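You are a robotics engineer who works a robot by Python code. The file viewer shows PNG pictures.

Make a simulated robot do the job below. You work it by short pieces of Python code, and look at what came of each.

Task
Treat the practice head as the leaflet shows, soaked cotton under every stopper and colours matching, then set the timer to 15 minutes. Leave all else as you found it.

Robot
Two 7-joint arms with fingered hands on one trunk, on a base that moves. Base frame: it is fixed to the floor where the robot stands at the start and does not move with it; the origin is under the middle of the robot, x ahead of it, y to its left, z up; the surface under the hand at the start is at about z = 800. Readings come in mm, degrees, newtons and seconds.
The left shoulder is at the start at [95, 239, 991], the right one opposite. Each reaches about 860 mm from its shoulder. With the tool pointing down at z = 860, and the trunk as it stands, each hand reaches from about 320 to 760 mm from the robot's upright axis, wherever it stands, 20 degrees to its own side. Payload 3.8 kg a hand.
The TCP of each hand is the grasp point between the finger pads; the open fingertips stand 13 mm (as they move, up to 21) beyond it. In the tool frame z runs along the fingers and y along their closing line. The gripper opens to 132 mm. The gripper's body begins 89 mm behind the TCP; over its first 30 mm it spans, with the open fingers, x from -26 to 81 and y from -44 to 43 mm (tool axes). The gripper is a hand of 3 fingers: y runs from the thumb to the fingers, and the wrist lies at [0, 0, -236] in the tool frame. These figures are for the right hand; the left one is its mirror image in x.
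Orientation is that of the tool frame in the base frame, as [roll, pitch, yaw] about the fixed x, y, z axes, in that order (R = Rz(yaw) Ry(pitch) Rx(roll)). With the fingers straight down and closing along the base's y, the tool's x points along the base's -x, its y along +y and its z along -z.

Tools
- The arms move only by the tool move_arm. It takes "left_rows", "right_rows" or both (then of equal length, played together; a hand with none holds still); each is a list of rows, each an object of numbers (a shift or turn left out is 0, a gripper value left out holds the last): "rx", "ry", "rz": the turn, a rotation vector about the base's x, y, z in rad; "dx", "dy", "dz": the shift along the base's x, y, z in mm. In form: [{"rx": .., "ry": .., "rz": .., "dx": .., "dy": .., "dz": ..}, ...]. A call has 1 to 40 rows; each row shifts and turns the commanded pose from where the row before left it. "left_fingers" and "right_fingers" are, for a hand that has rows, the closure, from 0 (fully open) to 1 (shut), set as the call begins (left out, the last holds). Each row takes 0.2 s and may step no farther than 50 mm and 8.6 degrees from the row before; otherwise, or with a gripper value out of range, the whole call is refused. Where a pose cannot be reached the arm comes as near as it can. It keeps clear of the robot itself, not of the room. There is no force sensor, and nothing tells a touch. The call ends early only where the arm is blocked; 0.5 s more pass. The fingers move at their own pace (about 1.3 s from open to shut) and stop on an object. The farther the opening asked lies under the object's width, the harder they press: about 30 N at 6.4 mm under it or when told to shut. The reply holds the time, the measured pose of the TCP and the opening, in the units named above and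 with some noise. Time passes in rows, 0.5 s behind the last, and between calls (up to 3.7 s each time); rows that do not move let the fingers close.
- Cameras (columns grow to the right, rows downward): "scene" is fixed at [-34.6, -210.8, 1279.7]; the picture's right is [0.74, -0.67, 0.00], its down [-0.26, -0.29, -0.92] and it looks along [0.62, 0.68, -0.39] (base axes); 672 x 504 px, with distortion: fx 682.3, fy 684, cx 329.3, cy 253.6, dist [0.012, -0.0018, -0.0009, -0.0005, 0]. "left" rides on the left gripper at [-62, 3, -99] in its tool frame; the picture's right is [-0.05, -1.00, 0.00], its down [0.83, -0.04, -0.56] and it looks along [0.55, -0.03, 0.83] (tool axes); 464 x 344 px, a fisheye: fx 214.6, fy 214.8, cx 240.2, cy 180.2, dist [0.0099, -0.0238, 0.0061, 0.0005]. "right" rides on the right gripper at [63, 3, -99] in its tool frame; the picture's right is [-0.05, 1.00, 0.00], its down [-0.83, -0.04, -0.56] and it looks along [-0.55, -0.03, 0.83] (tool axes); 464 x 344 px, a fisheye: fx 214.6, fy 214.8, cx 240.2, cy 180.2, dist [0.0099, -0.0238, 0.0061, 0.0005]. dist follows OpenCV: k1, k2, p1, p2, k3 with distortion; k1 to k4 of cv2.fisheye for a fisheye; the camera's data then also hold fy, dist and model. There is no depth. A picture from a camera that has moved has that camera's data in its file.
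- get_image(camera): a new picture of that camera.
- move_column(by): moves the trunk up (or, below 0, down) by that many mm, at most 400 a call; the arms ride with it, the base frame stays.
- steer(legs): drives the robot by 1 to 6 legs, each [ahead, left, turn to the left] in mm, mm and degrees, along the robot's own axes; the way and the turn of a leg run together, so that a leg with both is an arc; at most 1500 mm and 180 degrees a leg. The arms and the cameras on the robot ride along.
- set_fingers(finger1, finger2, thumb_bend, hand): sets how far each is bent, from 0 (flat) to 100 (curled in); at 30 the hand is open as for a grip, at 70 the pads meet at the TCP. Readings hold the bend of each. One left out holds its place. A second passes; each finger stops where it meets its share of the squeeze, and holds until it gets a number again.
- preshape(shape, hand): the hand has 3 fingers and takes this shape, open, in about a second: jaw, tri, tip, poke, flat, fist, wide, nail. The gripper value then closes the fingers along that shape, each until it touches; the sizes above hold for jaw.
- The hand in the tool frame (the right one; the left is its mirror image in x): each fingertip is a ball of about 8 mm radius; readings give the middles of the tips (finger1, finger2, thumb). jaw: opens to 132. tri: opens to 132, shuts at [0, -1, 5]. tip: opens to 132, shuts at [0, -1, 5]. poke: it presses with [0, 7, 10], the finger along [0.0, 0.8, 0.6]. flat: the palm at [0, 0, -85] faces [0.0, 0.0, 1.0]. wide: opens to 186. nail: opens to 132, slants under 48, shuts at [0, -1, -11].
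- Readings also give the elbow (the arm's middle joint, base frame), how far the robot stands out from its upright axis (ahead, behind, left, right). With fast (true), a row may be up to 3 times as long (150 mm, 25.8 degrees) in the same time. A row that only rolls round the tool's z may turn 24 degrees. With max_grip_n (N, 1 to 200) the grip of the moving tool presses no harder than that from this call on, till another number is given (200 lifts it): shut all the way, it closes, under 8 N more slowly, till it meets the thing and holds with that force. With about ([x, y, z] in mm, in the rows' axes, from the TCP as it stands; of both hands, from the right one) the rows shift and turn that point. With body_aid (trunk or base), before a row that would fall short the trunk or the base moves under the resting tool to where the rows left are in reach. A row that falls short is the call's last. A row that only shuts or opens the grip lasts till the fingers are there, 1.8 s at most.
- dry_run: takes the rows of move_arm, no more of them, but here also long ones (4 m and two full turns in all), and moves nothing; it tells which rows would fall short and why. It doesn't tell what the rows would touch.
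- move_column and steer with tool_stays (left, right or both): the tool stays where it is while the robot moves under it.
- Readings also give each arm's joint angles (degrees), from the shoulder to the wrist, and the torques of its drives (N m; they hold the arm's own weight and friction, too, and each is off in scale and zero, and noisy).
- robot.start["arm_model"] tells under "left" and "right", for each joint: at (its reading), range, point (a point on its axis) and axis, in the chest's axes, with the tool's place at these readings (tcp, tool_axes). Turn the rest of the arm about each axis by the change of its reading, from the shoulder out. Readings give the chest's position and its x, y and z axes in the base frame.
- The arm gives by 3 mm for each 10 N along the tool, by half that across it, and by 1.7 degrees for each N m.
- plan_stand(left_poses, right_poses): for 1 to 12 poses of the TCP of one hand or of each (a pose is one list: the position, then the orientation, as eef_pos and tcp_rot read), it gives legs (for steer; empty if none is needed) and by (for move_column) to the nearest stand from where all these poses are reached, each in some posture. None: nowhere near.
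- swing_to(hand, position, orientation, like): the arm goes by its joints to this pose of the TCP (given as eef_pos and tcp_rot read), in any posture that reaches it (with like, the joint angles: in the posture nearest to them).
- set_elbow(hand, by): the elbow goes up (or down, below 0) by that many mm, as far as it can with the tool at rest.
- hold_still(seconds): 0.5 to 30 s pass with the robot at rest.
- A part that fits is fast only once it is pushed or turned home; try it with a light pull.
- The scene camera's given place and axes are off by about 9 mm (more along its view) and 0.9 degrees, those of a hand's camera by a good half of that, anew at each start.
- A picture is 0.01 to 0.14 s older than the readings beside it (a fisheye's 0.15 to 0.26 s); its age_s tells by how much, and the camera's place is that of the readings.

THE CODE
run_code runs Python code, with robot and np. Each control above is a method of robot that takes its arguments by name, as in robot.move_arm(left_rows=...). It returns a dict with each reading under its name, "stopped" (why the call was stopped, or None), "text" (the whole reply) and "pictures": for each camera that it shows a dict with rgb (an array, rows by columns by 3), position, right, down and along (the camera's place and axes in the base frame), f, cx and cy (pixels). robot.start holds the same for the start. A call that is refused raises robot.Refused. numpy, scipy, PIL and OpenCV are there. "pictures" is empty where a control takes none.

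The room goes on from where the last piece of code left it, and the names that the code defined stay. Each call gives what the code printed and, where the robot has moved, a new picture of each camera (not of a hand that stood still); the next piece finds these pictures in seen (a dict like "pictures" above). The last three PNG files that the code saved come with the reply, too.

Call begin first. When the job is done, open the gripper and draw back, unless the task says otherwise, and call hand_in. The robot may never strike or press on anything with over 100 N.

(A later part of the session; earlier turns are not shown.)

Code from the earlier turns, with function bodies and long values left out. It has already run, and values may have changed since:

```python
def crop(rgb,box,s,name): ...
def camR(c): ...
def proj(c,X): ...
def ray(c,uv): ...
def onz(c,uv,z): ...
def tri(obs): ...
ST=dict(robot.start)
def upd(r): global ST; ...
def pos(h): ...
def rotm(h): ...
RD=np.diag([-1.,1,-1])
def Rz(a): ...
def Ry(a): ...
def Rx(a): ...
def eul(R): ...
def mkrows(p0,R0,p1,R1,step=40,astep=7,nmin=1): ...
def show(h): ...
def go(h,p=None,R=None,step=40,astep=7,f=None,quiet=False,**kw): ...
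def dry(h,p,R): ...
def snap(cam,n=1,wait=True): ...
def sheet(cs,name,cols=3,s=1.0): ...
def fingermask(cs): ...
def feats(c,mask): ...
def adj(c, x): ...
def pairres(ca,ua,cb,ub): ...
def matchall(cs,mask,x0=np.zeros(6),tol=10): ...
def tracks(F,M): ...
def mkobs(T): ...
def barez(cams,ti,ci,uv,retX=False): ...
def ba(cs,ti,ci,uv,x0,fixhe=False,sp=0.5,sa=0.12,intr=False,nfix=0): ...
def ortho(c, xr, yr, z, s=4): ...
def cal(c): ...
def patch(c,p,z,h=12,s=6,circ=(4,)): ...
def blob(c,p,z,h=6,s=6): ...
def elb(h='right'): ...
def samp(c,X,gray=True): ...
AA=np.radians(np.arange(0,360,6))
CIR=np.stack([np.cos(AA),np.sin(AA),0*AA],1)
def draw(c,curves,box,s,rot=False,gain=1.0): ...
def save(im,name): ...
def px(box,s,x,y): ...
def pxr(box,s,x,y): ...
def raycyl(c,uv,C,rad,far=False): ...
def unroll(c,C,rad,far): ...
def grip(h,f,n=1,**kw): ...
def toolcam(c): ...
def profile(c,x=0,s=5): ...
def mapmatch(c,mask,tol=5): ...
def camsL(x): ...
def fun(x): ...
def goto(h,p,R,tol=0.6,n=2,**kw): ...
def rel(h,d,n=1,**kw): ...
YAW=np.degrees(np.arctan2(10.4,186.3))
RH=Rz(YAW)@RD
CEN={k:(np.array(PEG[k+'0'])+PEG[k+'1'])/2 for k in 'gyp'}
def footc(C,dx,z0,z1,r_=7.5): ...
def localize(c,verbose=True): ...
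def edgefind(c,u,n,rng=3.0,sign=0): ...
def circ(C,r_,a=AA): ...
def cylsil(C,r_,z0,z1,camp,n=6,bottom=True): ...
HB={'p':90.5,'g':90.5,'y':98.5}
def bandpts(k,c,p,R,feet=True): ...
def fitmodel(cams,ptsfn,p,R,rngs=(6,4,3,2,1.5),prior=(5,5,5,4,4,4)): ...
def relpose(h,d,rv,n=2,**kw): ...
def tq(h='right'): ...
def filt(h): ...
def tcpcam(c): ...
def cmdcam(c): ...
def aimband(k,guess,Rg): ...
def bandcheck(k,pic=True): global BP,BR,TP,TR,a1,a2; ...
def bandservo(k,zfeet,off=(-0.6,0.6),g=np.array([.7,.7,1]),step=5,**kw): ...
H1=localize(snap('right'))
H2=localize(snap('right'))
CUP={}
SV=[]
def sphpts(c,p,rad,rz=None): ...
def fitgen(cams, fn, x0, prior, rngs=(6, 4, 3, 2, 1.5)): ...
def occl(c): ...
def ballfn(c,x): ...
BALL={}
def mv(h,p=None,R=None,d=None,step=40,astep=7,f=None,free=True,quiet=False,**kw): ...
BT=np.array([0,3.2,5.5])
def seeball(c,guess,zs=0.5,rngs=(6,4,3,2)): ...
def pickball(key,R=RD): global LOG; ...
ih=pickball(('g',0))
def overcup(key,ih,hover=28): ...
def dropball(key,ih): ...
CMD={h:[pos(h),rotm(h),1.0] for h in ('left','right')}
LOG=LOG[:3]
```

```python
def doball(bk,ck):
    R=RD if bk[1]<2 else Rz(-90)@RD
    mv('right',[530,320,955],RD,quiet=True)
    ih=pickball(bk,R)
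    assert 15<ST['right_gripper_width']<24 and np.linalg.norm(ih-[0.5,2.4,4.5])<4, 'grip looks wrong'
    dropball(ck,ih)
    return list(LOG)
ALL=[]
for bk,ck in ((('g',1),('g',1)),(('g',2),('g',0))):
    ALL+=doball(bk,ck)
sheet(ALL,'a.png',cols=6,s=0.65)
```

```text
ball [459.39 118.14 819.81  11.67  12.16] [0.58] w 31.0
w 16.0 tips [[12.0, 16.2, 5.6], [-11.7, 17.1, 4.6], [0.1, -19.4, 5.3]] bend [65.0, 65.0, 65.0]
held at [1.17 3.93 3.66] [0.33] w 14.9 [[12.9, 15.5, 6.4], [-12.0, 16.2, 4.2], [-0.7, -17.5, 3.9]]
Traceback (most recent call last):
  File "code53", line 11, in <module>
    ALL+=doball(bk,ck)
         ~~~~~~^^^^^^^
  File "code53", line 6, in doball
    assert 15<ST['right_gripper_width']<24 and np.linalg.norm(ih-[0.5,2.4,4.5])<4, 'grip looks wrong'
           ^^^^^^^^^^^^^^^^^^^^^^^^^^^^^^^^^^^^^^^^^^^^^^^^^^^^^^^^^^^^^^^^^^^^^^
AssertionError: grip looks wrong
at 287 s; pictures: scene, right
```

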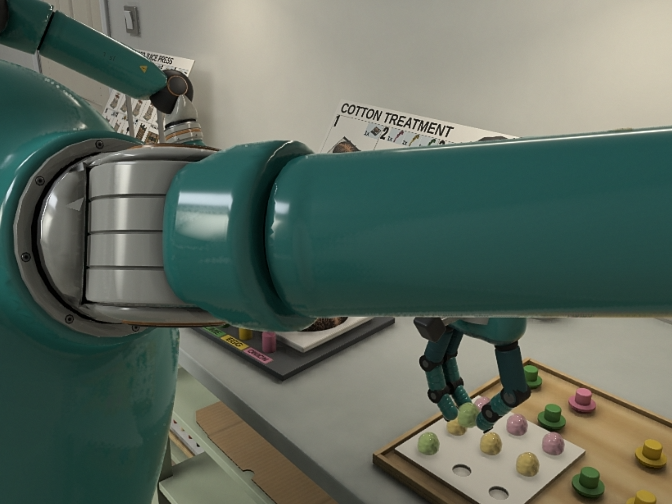

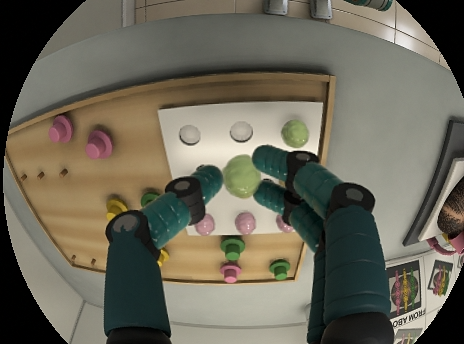

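```python
def doball(bk,ck):
    R=RD if bk[1]<2 else Rz(-90)@RD
    mv('right',[530,320,955],RD,quiet=True)
    ih=pickball(bk,R)
    assert 11<ST['right_gripper_width']<24 and np.linalg.norm(ih-[0.5,2.8,4.5])<4, 'grip looks wrong'
    dropball(ck,ih)
    return list(LOG)
dropball(('g',1),np.array([1.17,3.93,3.66])); ALL=list(LOG)
ALL+=doball(('g',2),('g',0))
sheet(ALL,'a.png',cols=6,s=0.65)
```

```text
cup - held [ -0.38  -1.54 -27.06]
at rim: cup - held [ -0.52   0.17 -10.69] w 14.4
w 28.0 tips [[11.4, 22.5, 6.5], [-12.5, 23.2, 6.4], [-0.3, -24.5, 4.7]] bend [61.0, 61.0, 62.0]
ball [459.91 162.09 819.68  11.27  12.03] [0.23] w 28.0
w 22.4 tips [[12.0, 15.6, 4.9], [-12.2, 15.7, 4.8], [-0.7, -21.8, 4.5]] bend [65.0, 65.0, 62.0]
held at [-0.55 -1.24  4.73] [0.26] w 17.9 [[12.2, 11.0, 4.6], [-12.7, 11.6, 4.8], [0.4, -21.5, 3.5]]
Traceback (most recent call last):
  File "code54", line 10, in <module>
    ALL+=doball(('g',2),('g',0))
         ~~~~~~^^^^^^^^^^^^^^^^^
  File "code54", line 6, in doball
    assert 11<ST['right_gripper_width']<24 and np.linalg.norm(ih-[0.5,2.8,4.5])<4, 'grip looks wrong'
           ^^^^^^^^^^^^^^^^^^^^^^^^^^^^^^^^^^^^^^^^^^^^^^^^^^^^^^^^^^^^^^^^^^^^^^
AssertionError: grip looks wrong
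at 310 s; pictures: scene, right
```

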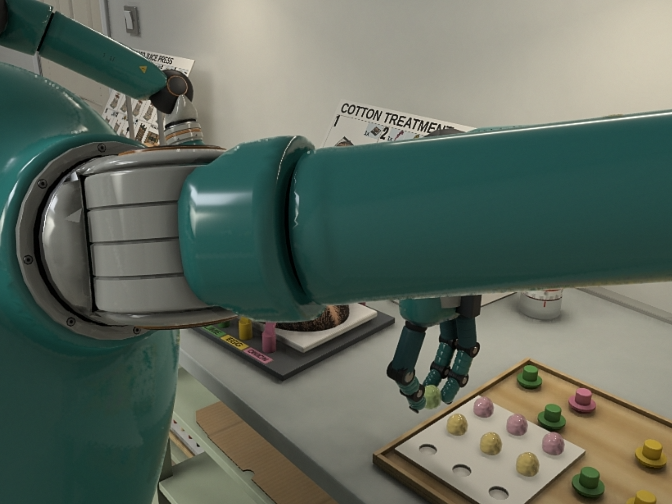

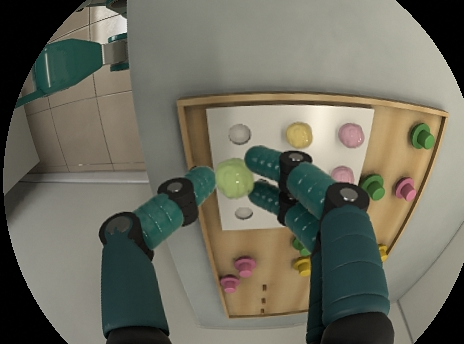

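```python
def heldball(c,ih):
    tp,tR=tcpcam(c); x,res=seeball(c,tp+tR@ih,zs=0.7,rngs=(4,3,2)); ih2=tR.T@(x[:3]-tp)
    ih2[0]*=.6; ih2[2]=4.5
    return ih2,x
def dropball(key,ih):
    C=CUP[key]; ih=np.array([ih[0]*.6,ih[1],4.5])
    c,e=overcup(key,ih); ih,x=heldball(c,ih); tp,tR=tcpcam(c); e=C-(tp+tR@ih); print('held',ih,'e',e)
    assert np.linalg.norm(e[:2])<6
    mv('right',d=[e[0],e[1],-6],step=6,quiet=True)
    mv('right',d=[0,0,e[2]+16],step=6,quiet=True)
    c=localize(snap('right'),False); ih,x=heldball(c,ih); tp,tR=tcpcam(c); e=C-(tp+tR@ih); print('at rim: cup - held',e,'w',ST['right_gripper_width'])
    if 1.2<np.linalg.norm(e[:2])<4: mv('right',d=[e[0],e[1],0],quiet=True)
    LOG.append(draw(c,[C+CIR[::2]*13,(ballfn(c,x)[0],1)],(160,70,320,230),2.5))
    grip('right',0.77,n=3)
    LOG.append(draw(snap('right'),[],(160,70,320,230),2.5))
    mv('right',d=[0,0,14],step=7,quiet=True)
    mv('right',[C[0]+40,C[1],955],step=25,quiet=True)
    LOG.append(draw(snap('right'),[],(160,20,320,180),2.5,gain=1.4))
def doball(bk,ck):
    R=RD if bk[1]<2 else Rz(-90)@RD
    mv('right',[530,320,955],RD,quiet=True)
    ih=pickball(bk,R)
    assert 11<ST['right_gripper_width']<24 and np.linalg.norm(ih-[0.5,2,4.5])<5.5, 'grip looks wrong'
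    dropball(ck,ih)
    return list(LOG)
dropball(('g',0),np.array([-.55,-1.24,4.7])); ALL+=list(LOG)
ALL+=doball(('y',0),('y',2))
sheet(ALL,'a.png',cols=6,s=0.65)
```

```text
cup - held [ -0.68  -0.59 -27.41]
held [-0.33 -1.85  4.5 ] e [ -0.71   0.02 -27.41]
at rim: cup - held [  1.41  -0.88 -10.64] w 17.2
w 31.0 tips [[11.5, 22.9, 5.9], [-12.7, 23.0, 5.2], [-0.7, -24.4, 3.8]] bend [61.0, 61.0, 60.0]
ball [509.19  73.81 819.77  11.58  12.12] [0.38] w 31.0
w 17.5 tips [[11.5, 13.4, 5.2], [-12.0, 16.1, 5.1], [0.0, -21.0, 4.1]] bend [67.0, 65.0, 63.0]
held at [-0.88  0.83  4.53] [0.47] w 18.0 [[12.9, 12.1, 5.0], [-12.5, 15.2, 4.8], [-0.3, -19.6, 3.6]]
cup - held [ -0.73  -0.11 -27.65]
held [-0.43  1.18  4.5 ] e [ -0.62  -0.45 -27.65]
at rim: cup - held [ -0.05   0.21 -10.97] w 18.1
w 31.1 tips [[11.7, 22.6, 4.9], [-11.8, 22.7, 5.2], [-0.3, -24.5, 4.1]] bend [61.0, 61.0, 60.0]
at 345 s; pictures: scene, right, a.png
```

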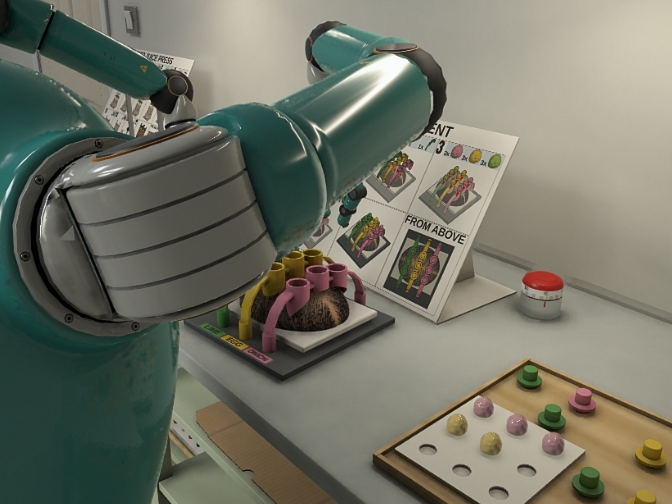

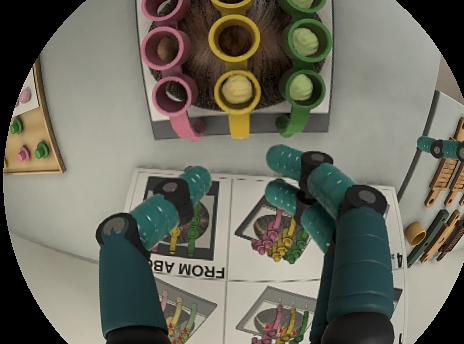

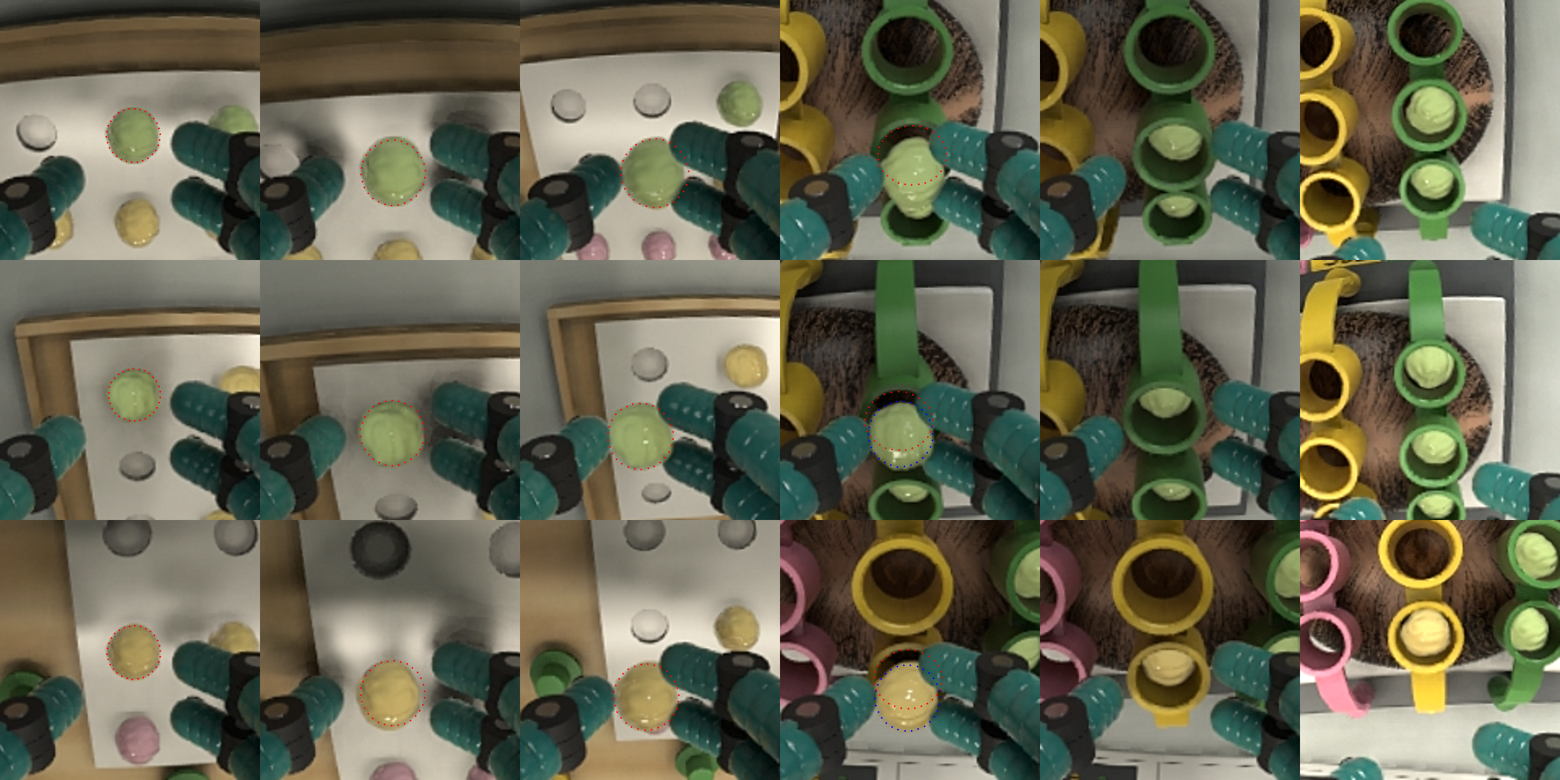

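```python
ALL=[]
ALL+=doball(('y',1),('y',1))
ALL+=doball(('y',2),('y',0))
sheet(ALL,'a.png',cols=6,s=0.55)
```

```text
ball [510.84 117.43 819.84  11.78  12.17] [0.47] w 31.2
w 15.3 tips [[12.4, 16.5, 5.8], [-12.2, 13.6, 5.6], [0.2, -18.6, 3.5]] bend [65.0, 67.0, 64.0]
held at [3.8  1.91 3.96] [0.34] w 15.4 [[11.9, 15.7, 5.2], [-11.5, 10.9, 4.5], [0.1, -18.8, 4.5]]
cup - held [  1.47  -0.19 -28.85]
held [2.05 1.19 4.5 ] e [  1.2    0.51 -28.84]
at rim: cup - held [-1.64 -1.19 -9.32] w 14.8
w 29.3 tips [[13.0, 23.2, 5.2], [-12.0, 23.1, 6.3], [0.4, -24.7, 3.7]] bend [61.0, 61.0, 61.0]
ball [511.45 161.01 819.67  11.24  11.98] [0.27] w 30.1
w 13.2 tips [[11.9, 15.8, 6.0], [-12.2, 15.3, 5.2], [0.5, -16.5, 4.3]] bend [66.0, 66.0, 66.0]
held at [1.7  2.98 5.64] [0.26] w 13.0 [[11.9, 15.8, 6.0], [-12.2, 15.3, 5.2], [0.5, -16.5, 4.3]]
cup - held [ -1.43  -0.43 -27.7 ]
held [0.9  1.89 4.5 ] e [ -1.62   0.64 -27.69]
at rim: cup - held [  1.74  -0.63 -10.18] w 12.0
w 29.8 tips [[12.3, 22.8, 5.3], [-11.6, 22.9, 4.9], [-0.9, -24.0, 6.0]] bend [61.0, 61.0, 62.0]
at 393 s; pictures: scene, right, a.png
```

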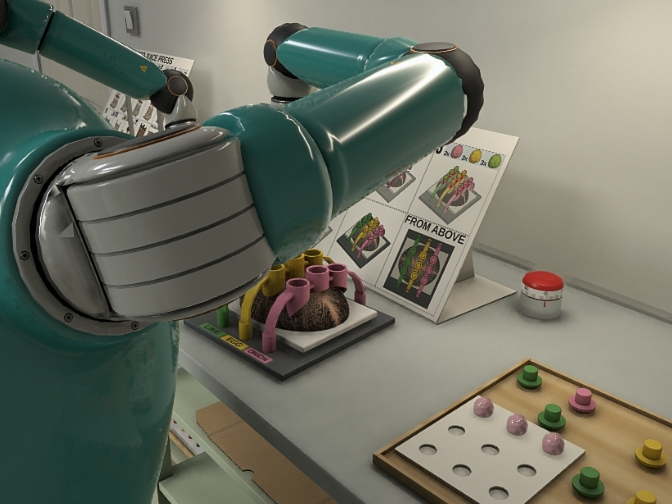

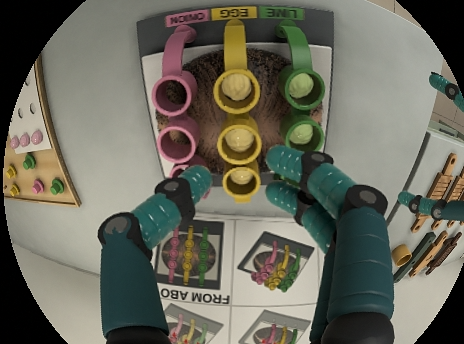

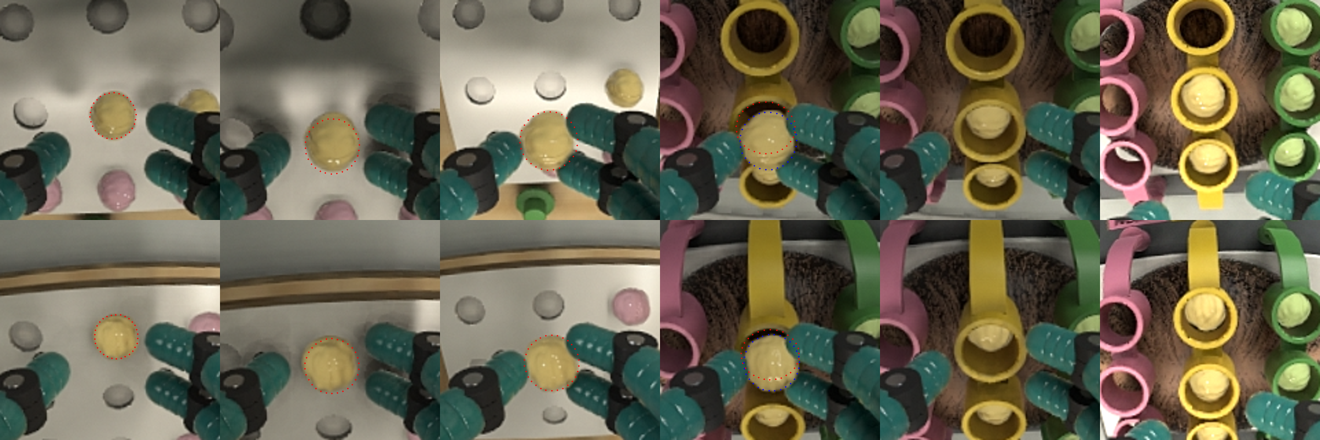

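```python
ALL=[]
ALL+=doball(('p',0),('p',2))
ALL+=doball(('p',1),('p',1))
ALL+=doball(('p',2),('p',0))
sheet(ALL,'a.png',cols=6,s=0.55)
```

```text
ball [559.9   74.24 819.83  11.76  12.16] [0.47] w 29.9
w 18.0 tips [[11.4, 15.5, 4.8], [-12.3, 14.7, 4.9], [0.3, -20.1, 3.9]] bend [65.0, 66.0, 63.0]
held at [2.33 1.26 4.3 ] [0.32] w 14.3 [[12.2, 14.1, 5.6], [-12.1, 12.0, 5.6], [0.3, -20.1, 3.9]]
cup - held [ -1.49   1.15 -27.79]
held [1.28 0.77 4.5 ] e [ -1.64   1.62 -27.79]
at rim: cup - held [  0.02   0.11 -10.28] w 16.8
w 29.9 tips [[12.5, 23.2, 5.8], [-11.4, 22.5, 5.5], [-0.7, -24.3, 3.5]] bend [61.0, 61.0, 61.0]
ball [558.99 118.08 819.81  11.71  12.15] [0.43] w 29.9
w 16.2 tips [[12.4, 16.8, 4.7], [-12.2, 17.1, 5.0], [0.2, -18.3, 5.5]] bend [65.0, 65.0, 65.0]
held at [1.31 4.55 3.79] [0.34] w 14.7 [[12.4, 16.2, 5.1], [-12.0, 17.0, 4.8], [0.3, -16.9, 4.6]]
cup - held [  0.09   0.36 -27.64]
held [0.33 3.6  4.5 ] e [ -0.42   1.29 -27.64]
at rim: cup - held [ -0.77  -0.09 -10.88] w 14.6
w 27.6 tips [[12.2, 23.0, 5.9], [-11.7, 23.9, 5.0], [-0.4, -24.8, 4.5]] bend [61.0, 61.0, 61.0]
ball [560.2  162.91 819.72  11.35  12.12] [0.4] w 27.7
w 18.4 tips [[11.8, 16.1, 5.3], [-12.1, 17.1, 4.6], [0.2, -17.3, 4.3]] bend [65.0, 65.0, 64.0]
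held at [-0.26  1.97  5.1 ] [0.26] w 15.1 [[11.7, 13.9, 4.8], [-12.9, 16.3, 5.5], [-0.7, -17.6, 5.0]]
cup - held [  0.39   0.92 -27.22]
held [-0.6   0.04  4.5 ] e [ -0.16   2.82 -27.22]
at rim: cup - held [ 1.39 -2.91 -9.91] w 15.1
w 29.1 tips [[12.0, 22.7, 5.2], [-12.4, 22.7, 5.9], [0.1, -24.2, 3.9]] bend [61.0, 61.0, 61.0]
at 460 s; pictures: scene, right, a.png
```

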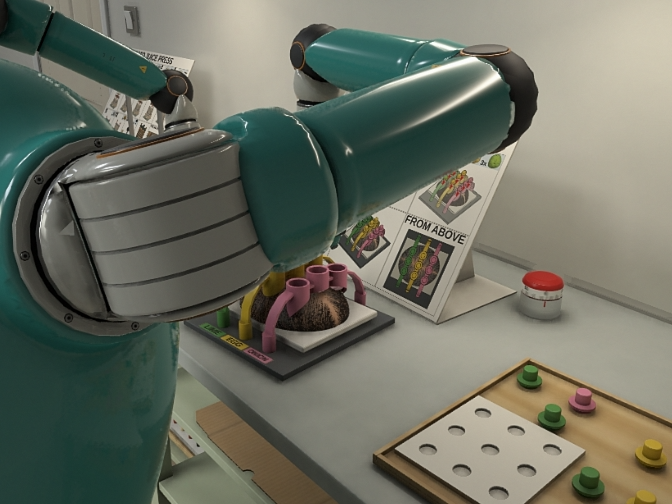

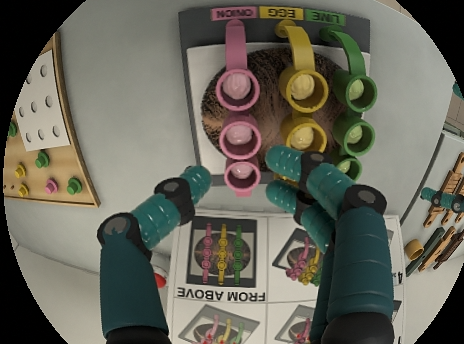

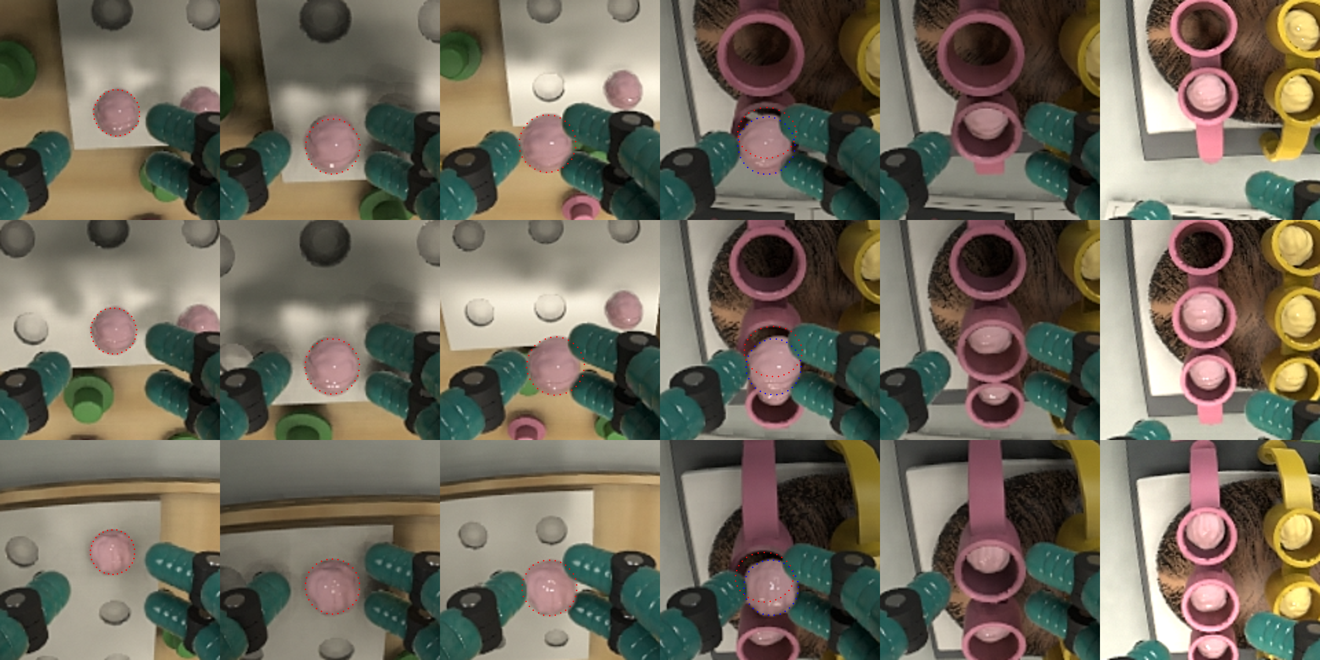

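```python
def surveycups():
    global H1,H2
    mv('right',[600,498,975],RH,quiet=True); H1=occl(localize(snap('right')))
    mv('right',[545,498,975],RH,quiet=True); H2=occl(localize(snap('right')))
    for k in 'gyp':
        p,R,res=fitmodel([H1,H2],lambda c,p,R:bandpts(k,c,p,R,feet=False),np.r_[CEN[k]+[-.6,.6],812.5+HB[k]],Rz(YAW),rngs=(3,2,1.5,1.5),prior=(3,3,3,.5,.5,.5))
        print(k,p,np.array(eul(R)),res,'moved',p-CUP[k,1])
        for i in range(3): CUP[k,i]=p+R@np.array([38*(i-1),0,-7.5*abs(i-1)])
surveycups()
save(draw(H1,[],(130,0,350,190),4.5,rot=True,gain=1.3),'a.png')
def stopfn(c,x):
    # x: cx,cy,ztop,rknob,zflange,rflange
    a=np.arctan2(c['position'][1]-x[1],c['position'][0]-x[0])
    p1,t1=circ([x[0],x[1],x[2]],x[3],AA[::3]); p2,t2=circ([x[0],x[1],x[4]],x[5],a+np.linspace(-2.2,2.2,20))
    return np.vstack([p1,p2]),np.vstack([t1,t2])
st0={('p',0):(5,(155,38)),('p',1):(5,(218,57)),('y',0):(5,(212,163)),('g',0):(5,(276,151)),('y',1):(4,(232,120)),('y',2):(4,(203,177)),('g',1):(3,(246,91)),('p',2):(3,(242,156)),('g',2):(3,(317,150))}
STP={}
for k,(j,u) in st0.items():
    x0=np.r_[onz(SV[j],u,830)[0],8,817,15]
    cs=[c for c in SV if np.linalg.norm(proj(c,x0[:3])[0]-[240,160])<165 and np.linalg.norm(c['position']-x0[:3])<280]
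    x,res=fitgen(cs,stopfn,x0,[4,4,4,1,4,1],rngs=(5,4,3,2,1.5,1.5)); STP[k]=x; print(k,x,res)
sheet([draw(SV[j],[stopfn(SV[j],STP[k])[0] for k in STP],(120,10,370,210),3.2) for j in (3,6)],'b.png',cols=2)
```

```text
right inl 171 / 184 tcp shift [ 0.68  0.4  -0.1 ] rot [-0.04  0.04 -0.06]
right inl 301 / 312 tcp shift [0.54 1.08 0.37] rot [ 0.04 -0.01  0.1 ]
g [547.88 550.16 902.81] [-0.85 -0.1   3.18] [0.25, 0.35] moved [ 0.21  1.47 -0.48]
y [550.57 498.73 911.05] [-0.07 -0.46  3.18] [0.24, 0.29] moved [ 0.16 -0.13 -0.37]
p [553.67 448.47 902.9 ] [ 0.16 -0.33  3.35] [0.21, 0.31] moved [ 0.26 -0.22 -0.36]
('p', 0) [433.72 -69.72 831.15   8.77 817.77  15.63] [0.16, 0.76]
('p', 1) [458.39 -21.55 831.47   9.37 818.43  15.38] [0.28, 0.83]
('y', 0) [541.78 -32.38 832.4    8.37 818.13  15.19] [1.17, 1.22, 0.22, 0.4, 0.86]
('g', 0) [534.25  19.23 832.     8.1  815.29  15.27] [1.18, 0.34, 0.56, 0.3, 0.58, 1.01]
('y', 1) [624.43  -2.9  832.98   8.63 818.92  15.12] [1.04, 0.49, 0.62, 0.75, 0.48]
('y', 2) [672.66 -30.97 832.89   8.25 819.06  15.03] [0.65, 0.3, 0.34, 0.51]
('g', 1) [605.3  100.36 830.72   8.42 815.89  15.26] [0.37, 0.95, 0.59, 0.32, 1.05, 0.95, 0.82]
('p', 2) [659.38  93.61 834.02   8.03 819.34  14.99] [0.17, 1.24, 0.38, 0.46, 0.57]
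('g', 2) [659.46 164.41 831.15   8.28 816.97  15.68] [0.54, 0.53, 0.43, 0.76]
at 462 s; pictures: scene, right, a.png, b.png
```

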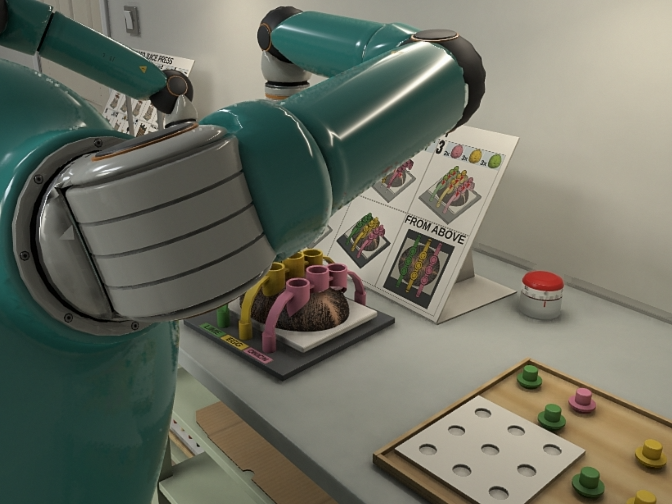

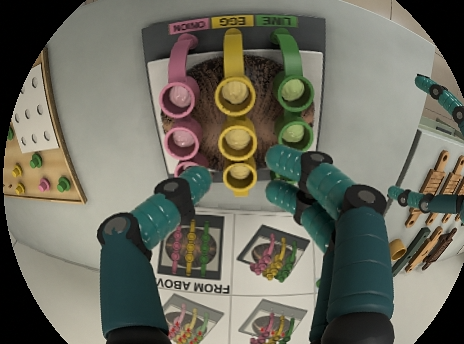

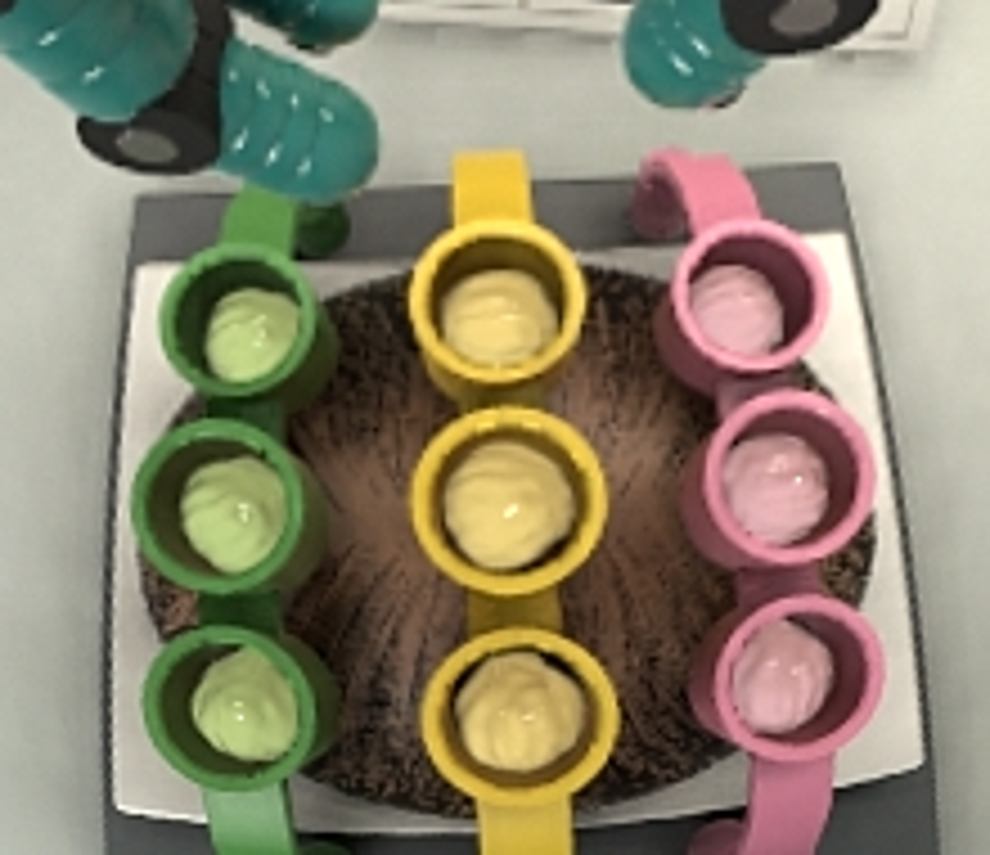

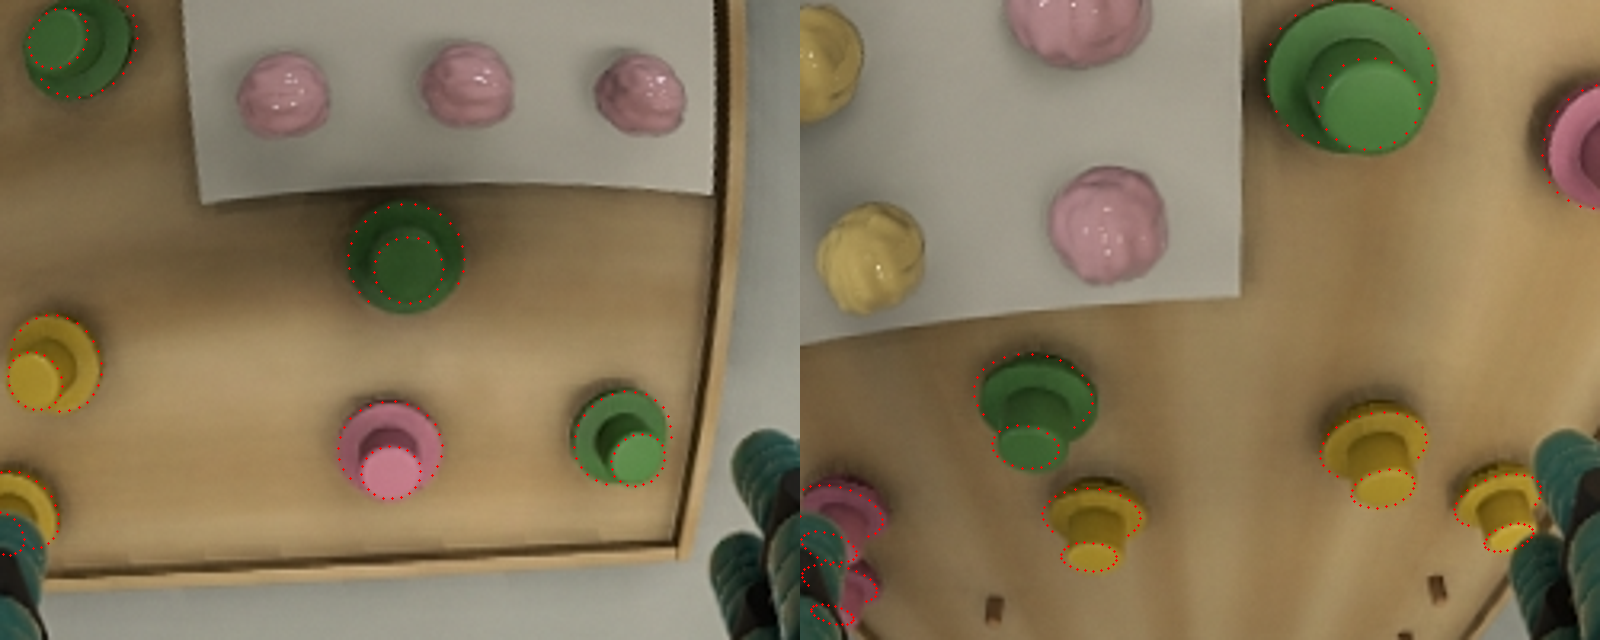

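```python
KN=8.3; FL=15.0; KH=14.0
def stoppts(c,p,R):
    # origin: centre of the knob's top
    camp=R.T@(c['position']-p); a=np.arctan2(camp[1],camp[0])
    p1,t1=circ([0,0,0],KN,AA[::2]); p2,t2=circ([0,0,-KH],FL,a+np.linspace(-1.9,1.9,30))
    Pm=np.vstack([p1,p2]); Tm=np.vstack([t1,t2])
    if 'occ' in c:
        u=proj(c,p+Pm@R.T).round().astype(int); ok=~c['occ'][np.clip(u[:,1],0,343),np.clip(u[:,0],0,463)]
        if ok.sum()>8: Pm=Pm[ok]; Tm=Tm[ok]
    return Pm,Tm
KT=np.array([0,3.5,-1.0])
def pickstop(key,R=RD,force=15):
    global LOG
    b=np.r_[STP[key][:2],832.5]
    mv('right',b-R@KT+[0,0,80],R,f=0.78,quiet=True)
    mv('right',d=[0,0,-52],step=26,quiet=True)
    c=occl(cmdcam(snap('right'))); p,Rs,res=fitmodel([c],stoppts,b,np.eye(3),rngs=(6,4,3,2,1.5),prior=(4,4,.3,.1,.1,.1)); print('stopper',p,res,'w',ST['right_gripper_width'])
    assert np.linalg.norm(p[:2]-b[:2])<5
    LOG=[draw(c,[p+stoppts(c,p,Rs)[0]@Rs.T],(160,70,320,230),2.5,gain=1.3)]
    b[:2]=p[:2]
    mv('right',b-R@KT+[0,0,18],step=10,quiet=True)
    mv('right',b-R@KT,step=6,quiet=True)
    c=occl(cmdcam(snap('right'))); p,Rs,res=fitmodel([c],stoppts,b,np.eye(3),rngs=(5,3,2,1.5),prior=(3,3,.5,.1,.1,.1)); print('at grasp, off by',p-b,res)
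    if 1.0<np.linalg.norm((p-b)[:2])<4: mv('right',d=np.r_[(p-b)[:2],0],quiet=True)
    LOG.append(draw(c,[p+stoppts(c,p,Rs)[0]@Rs.T],(160,70,320,230),2.5,gain=1.3))
    grip('right',1.0,max_grip_n=force)
    mv('right',d=[0,0,20],step=7,quiet=True)
    mv('right',d=[0,0,40],step=20,quiet=True)
    c=occl(cmdcam(snap('right'))); tp,tR=tcpcam(c)
    p,Rs,res=fitmodel([c],stoppts,tp+tR@KT,tR@RD.T,rngs=(6,4,3,2,1.5,1.5),prior=(2,3,1,3,3,.1))
    ih=[tR.T@(p-tp),tR.T@Rs]; print('held',ih[0],np.array(eul(RD@ih[1])),res,'w',ST['right_gripper_width'],ST['right_fingertips'])
    LOG.append(draw(c,[p+stoppts(c,p,Rs)[0]@Rs.T],(160,70,320,230),2.5,gain=1.3))
    return ih
mv('right',[560,320,960],RD,quiet=True)
ih=pickstop(('g',1))
sheet(LOG,'a.png',s=1.3)
```

```text
stopper [603.61 101.93 832.84] [0.57] w 28.0
at grasp, off by [-1.08  0.03  0.44] [0.15]
w 6.9 tips [[12.4, 9.3, 6.7], [-11.9, 13.4, 5.6], [0.4, -15.5, 5.7]] bend [69.0, 66.0, 67.0]
held [ 0.33  3.32 -2.25] [-0.12  0.55  0.  ] [0.35] w 7.1 [[11.8, 6.5, 3.9], [-11.8, 13.9, 5.8], [-1.2, -11.7, 3.1]]
at 473 s; pictures: scene, right, a.png
```

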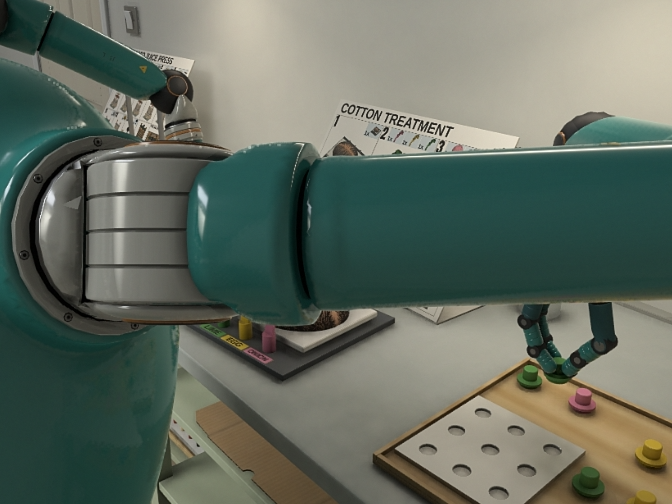

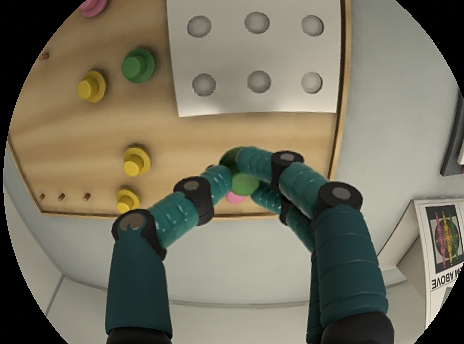

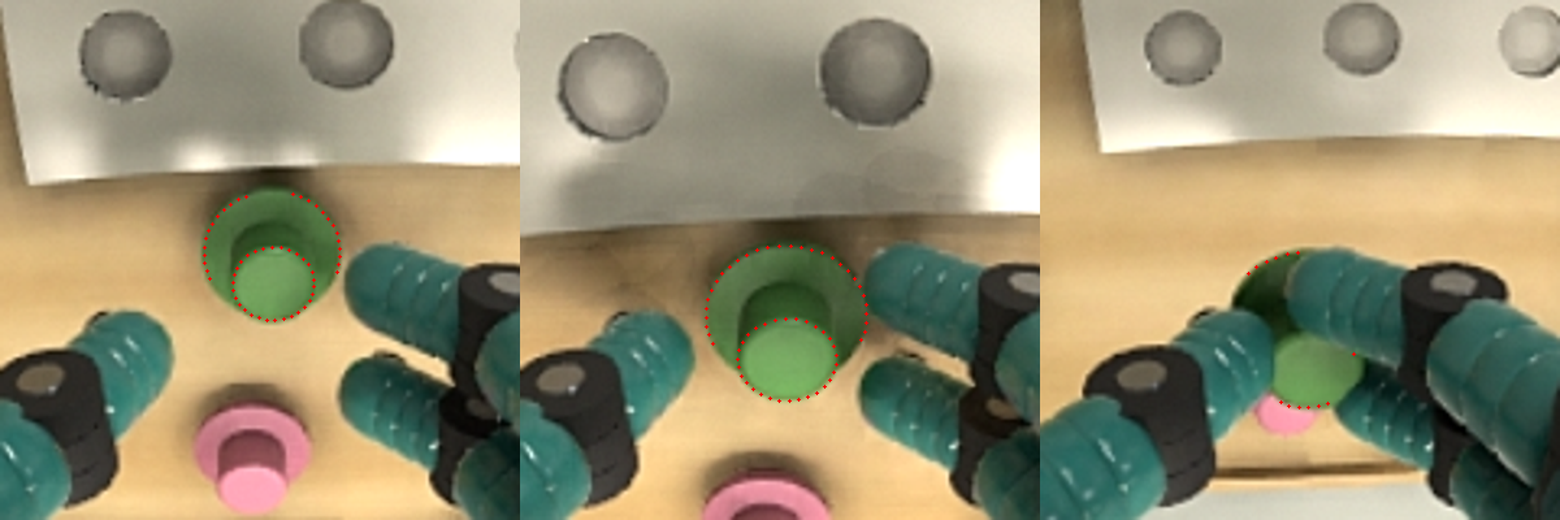

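```python
RLo=Rx(-30)@Rz(93)@RD
def observer(C): mv('left',[C[0]-5,max(C[1]+95,635),895],RLo,quiet=True)
PH=26.5   # knob top to plug bottom
def stopside(c,p,R):
    camp=R.T@(c['position']-p)
    a,b=cylsil([0,0],12.3,-PH,-KH-2,camp,n=4); a2,b2=cylsil([0,0],FL,-KH-3,-KH+3,camp,n=1)
    return np.vstack([a,a2]),np.vstack([b,b2])
C=CUP['g',2]
mv('right',[CMD['right'][0][0],CMD['right'][0][1],965],quiet=True)
t=C-RH@ih[0]
mv('right',[t[0],t[1],965],RH,step=35,quiet=True)
mv('right',[t[0],t[1],t[2]+PH+9],step=15,quiet=True)
observer(C)
a1=occl(localize(snap('right'),False)); a2=localize(snap('left',wait=False)); tp,tR=tcpcam(a1)
p,Rs,res=fitmodel([a1],stoppts,tp+tR@ih[0],tR@ih[1],rngs=(4,3,2,1.5,1.5),prior=(2,3,1,3,3,.1)); print(p-C,eul(Rs),res,ST['right_fingertips'])
def box(c,X,w,h):
    u=proj(c,X)[0].round().astype(int); return (u[0]-w,u[1]-h,u[0]+w,u[1]+h)
def twoview(p,Rs,C):
    i1=draw(a1,[p+stoppts(a1,p,Rs)[0]@Rs.T,(C+CIR[::2]*13,3)],box(a1,p+[0,0,-20],60,60),5,rot=True,gain=1.4)
    i2=draw(a2,[p+stopside(a2,p,Rs)[0]@Rs.T,(C+CIR[::4]*16,3)],box(a2,p+[0,0,-20],50,50),6,rot=True,gain=1.5)
    return np.hstack([i1,i2])
save(twoview(p,Rs,C),'a.png')
```

```text
left inl 35 / 51 tcp shift [-0.36  1.71 -0.09] rot [ 0.01 -0.03  0.04]
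[ 2.    1.51 37.31] [0.11995621718315273, 0.26805757527482327, 3.0461156065419965] [0.19] [[11.9, 6.9, 4.4], [-12.2, 13.1, 4.9], [-0.5, -12.3, 4.7]]
at 479 s; pictures: scene, right, left, a.png
```

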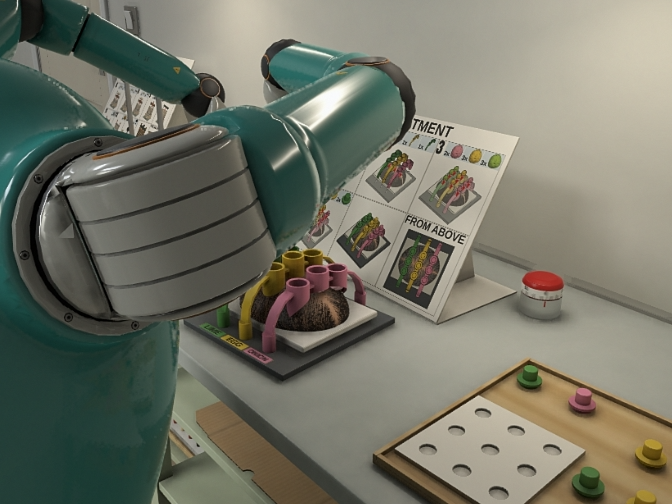

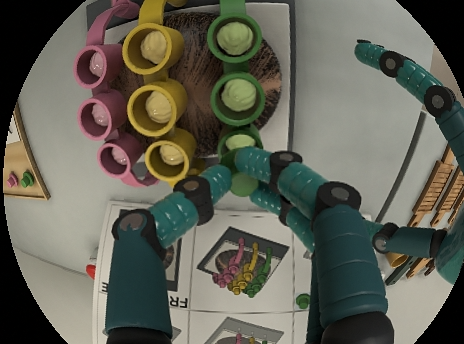

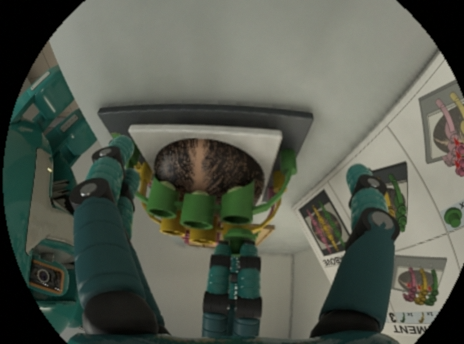

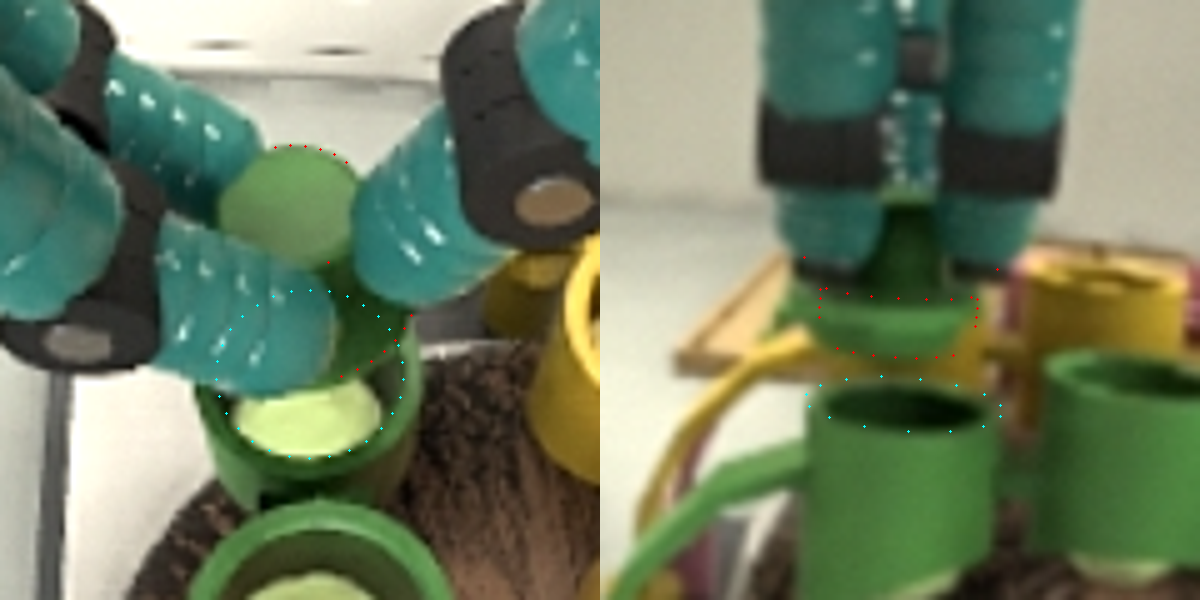

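```python
def stopcheck(C,ih,pic=False,pri=(2,3,1,3,3,.1)):
    global a1,a2
    a1=occl(localize(snap('right'),False)); a2=localize(snap('left',wait=False),False); tp,tR=tcpcam(a1)
    p,Rs,res=fitmodel([a1],stoppts,tp+tR@ih[0],tR@ih[1],rngs=(3,2,1.5,1.5),prior=pri)
    print('knob - cup',p-C,'tilt',np.array(eul(Rs))[:2],'tcp - cup',tp-C,'cmd z',round(CMD['right'][0][2]-C[2],1),'tq',np.array(ST['right_joint torques'])[:4],'tips y',[t[1] for t in ST['right_fingertips']])
    return p,Rs
VIEW=[]
mv('right',d=[-2.2,-1.4,-7],step=4,quiet=True); p,Rs=stopcheck(C,ih); VIEW.append(twoview(p,Rs,C))
e=C-p
mv('right',d=[np.clip(e[0],-1.5,1.5),np.clip(e[1],-1.5,1.5),-9],step=2,quiet=True); p,Rs=stopcheck(C,ih)
mv('right',d=[0,0,-4],step=1.5,quiet=True,free=False); p,Rs=stopcheck(C,ih); VIEW.append(twoview(p,Rs,C))
mv('right',d=[0,0,-3],step=1.5,quiet=True,free=False); p,Rs=stopcheck(C,ih); VIEW.append(twoview(p,Rs,C))
sheet(VIEW,'a.png',cols=1,s=0.8)
```

```text
knob - cup [-0.79  0.23 29.5 ] tilt [-0.28  0.96] tcp - cup [-0.56 -3.53 26.41] cmd z 26.5 tq [12.36  6.53  6.08 -1.74] tips y [6.9, 13.1, -12.3]
knob - cup [-0.69 -0.56 24.78] tilt [-0.82  0.41] tcp - cup [-0.98 -3.96 21.5 ] cmd z 18.0 tq [ 9.34  6.22  3.24 -2.33] tips y [6.9, 12.4, -12.3]
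knob - cup [-2.95 -0.67 24.7 ] tilt [4.92 3.31] tcp - cup [-2.2  -4.46 20.49] cmd z 14.0 tq [ 7.78  6.59  1.73 -2.87] tips y [6.9, 12.4, -12.3]
knob - cup [-2.92 -0.38 24.12] tilt [3.68 3.94] tcp - cup [-2.37 -4.28 20.18] cmd z 11.0 tq [ 5.97  5.71  0.27 -2.57] tips y [5.0, 12.4, -12.3]
at 486 s; pictures: scene, right, a.png
```

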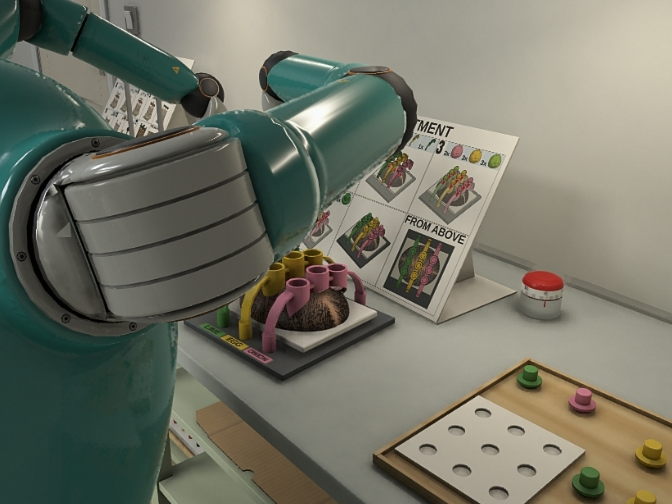

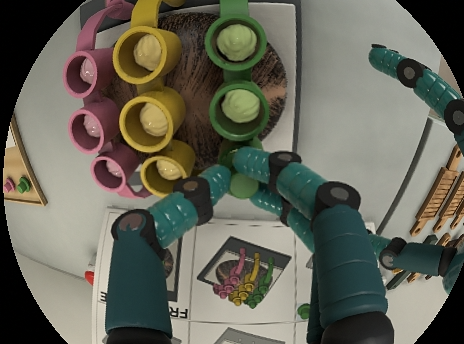

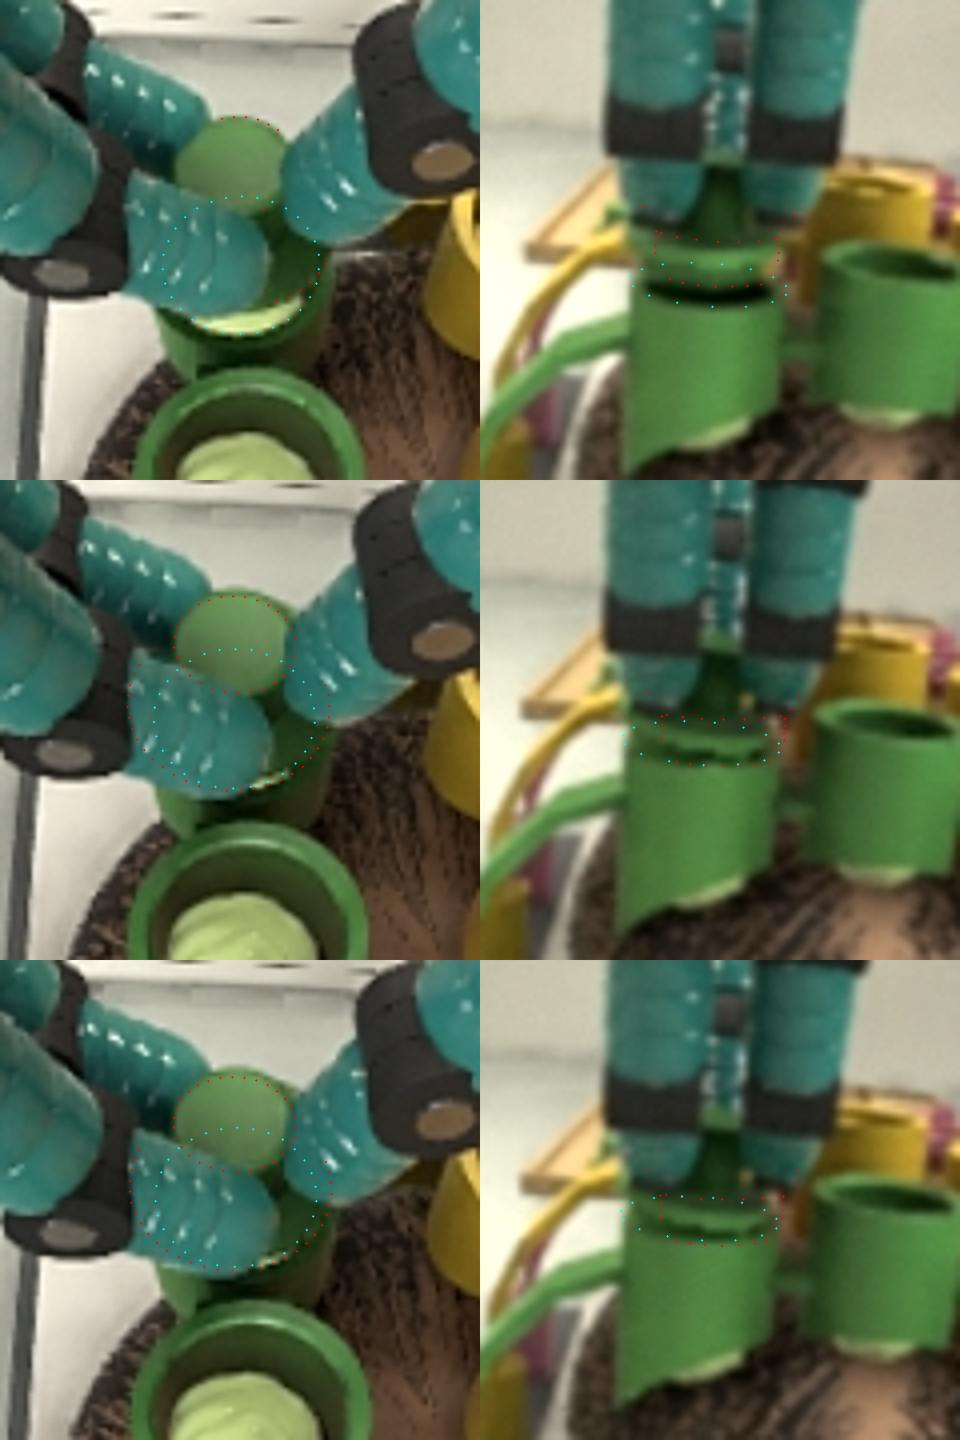

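```python
mv('right',d=[0,0,16],step=4,quiet=True,free=False)
mv('right',d=[0,0,22],step=8,quiet=True)
p,Rs=stopcheck(C,ih)
i1=draw(a1,[],box(a1,p+[0,0,-10],40,40),8,rot=True,gain=1.7)
i2=draw(a2,[(C+CIR[::4]*16,3)],box(a2,p+[0,0,-25],40,40),8,rot=True,gain=1.7)
save(np.hstack([i1,i2]),'a.png')
x=STP['y',0]; 
sheet([draw(SV[6],[],box(SV[6],np.r_[STP[k][:2],820],28,28),9,rot=True,gain=1.6) for k in (('y',0),('g',0),('y',1))],'b.png')
```

```text
knob - cup [ 1.19 -1.57 50.79] tilt [-1.26  0.7 ] tcp - cup [ 0.8  -5.33 47.84] cmd z 48.8 tq [12.31  7.19  5.98 -1.86] tips y [5.0, 14.0, -12.2]
at 489 s; pictures: scene, right, a.png, b.png
```

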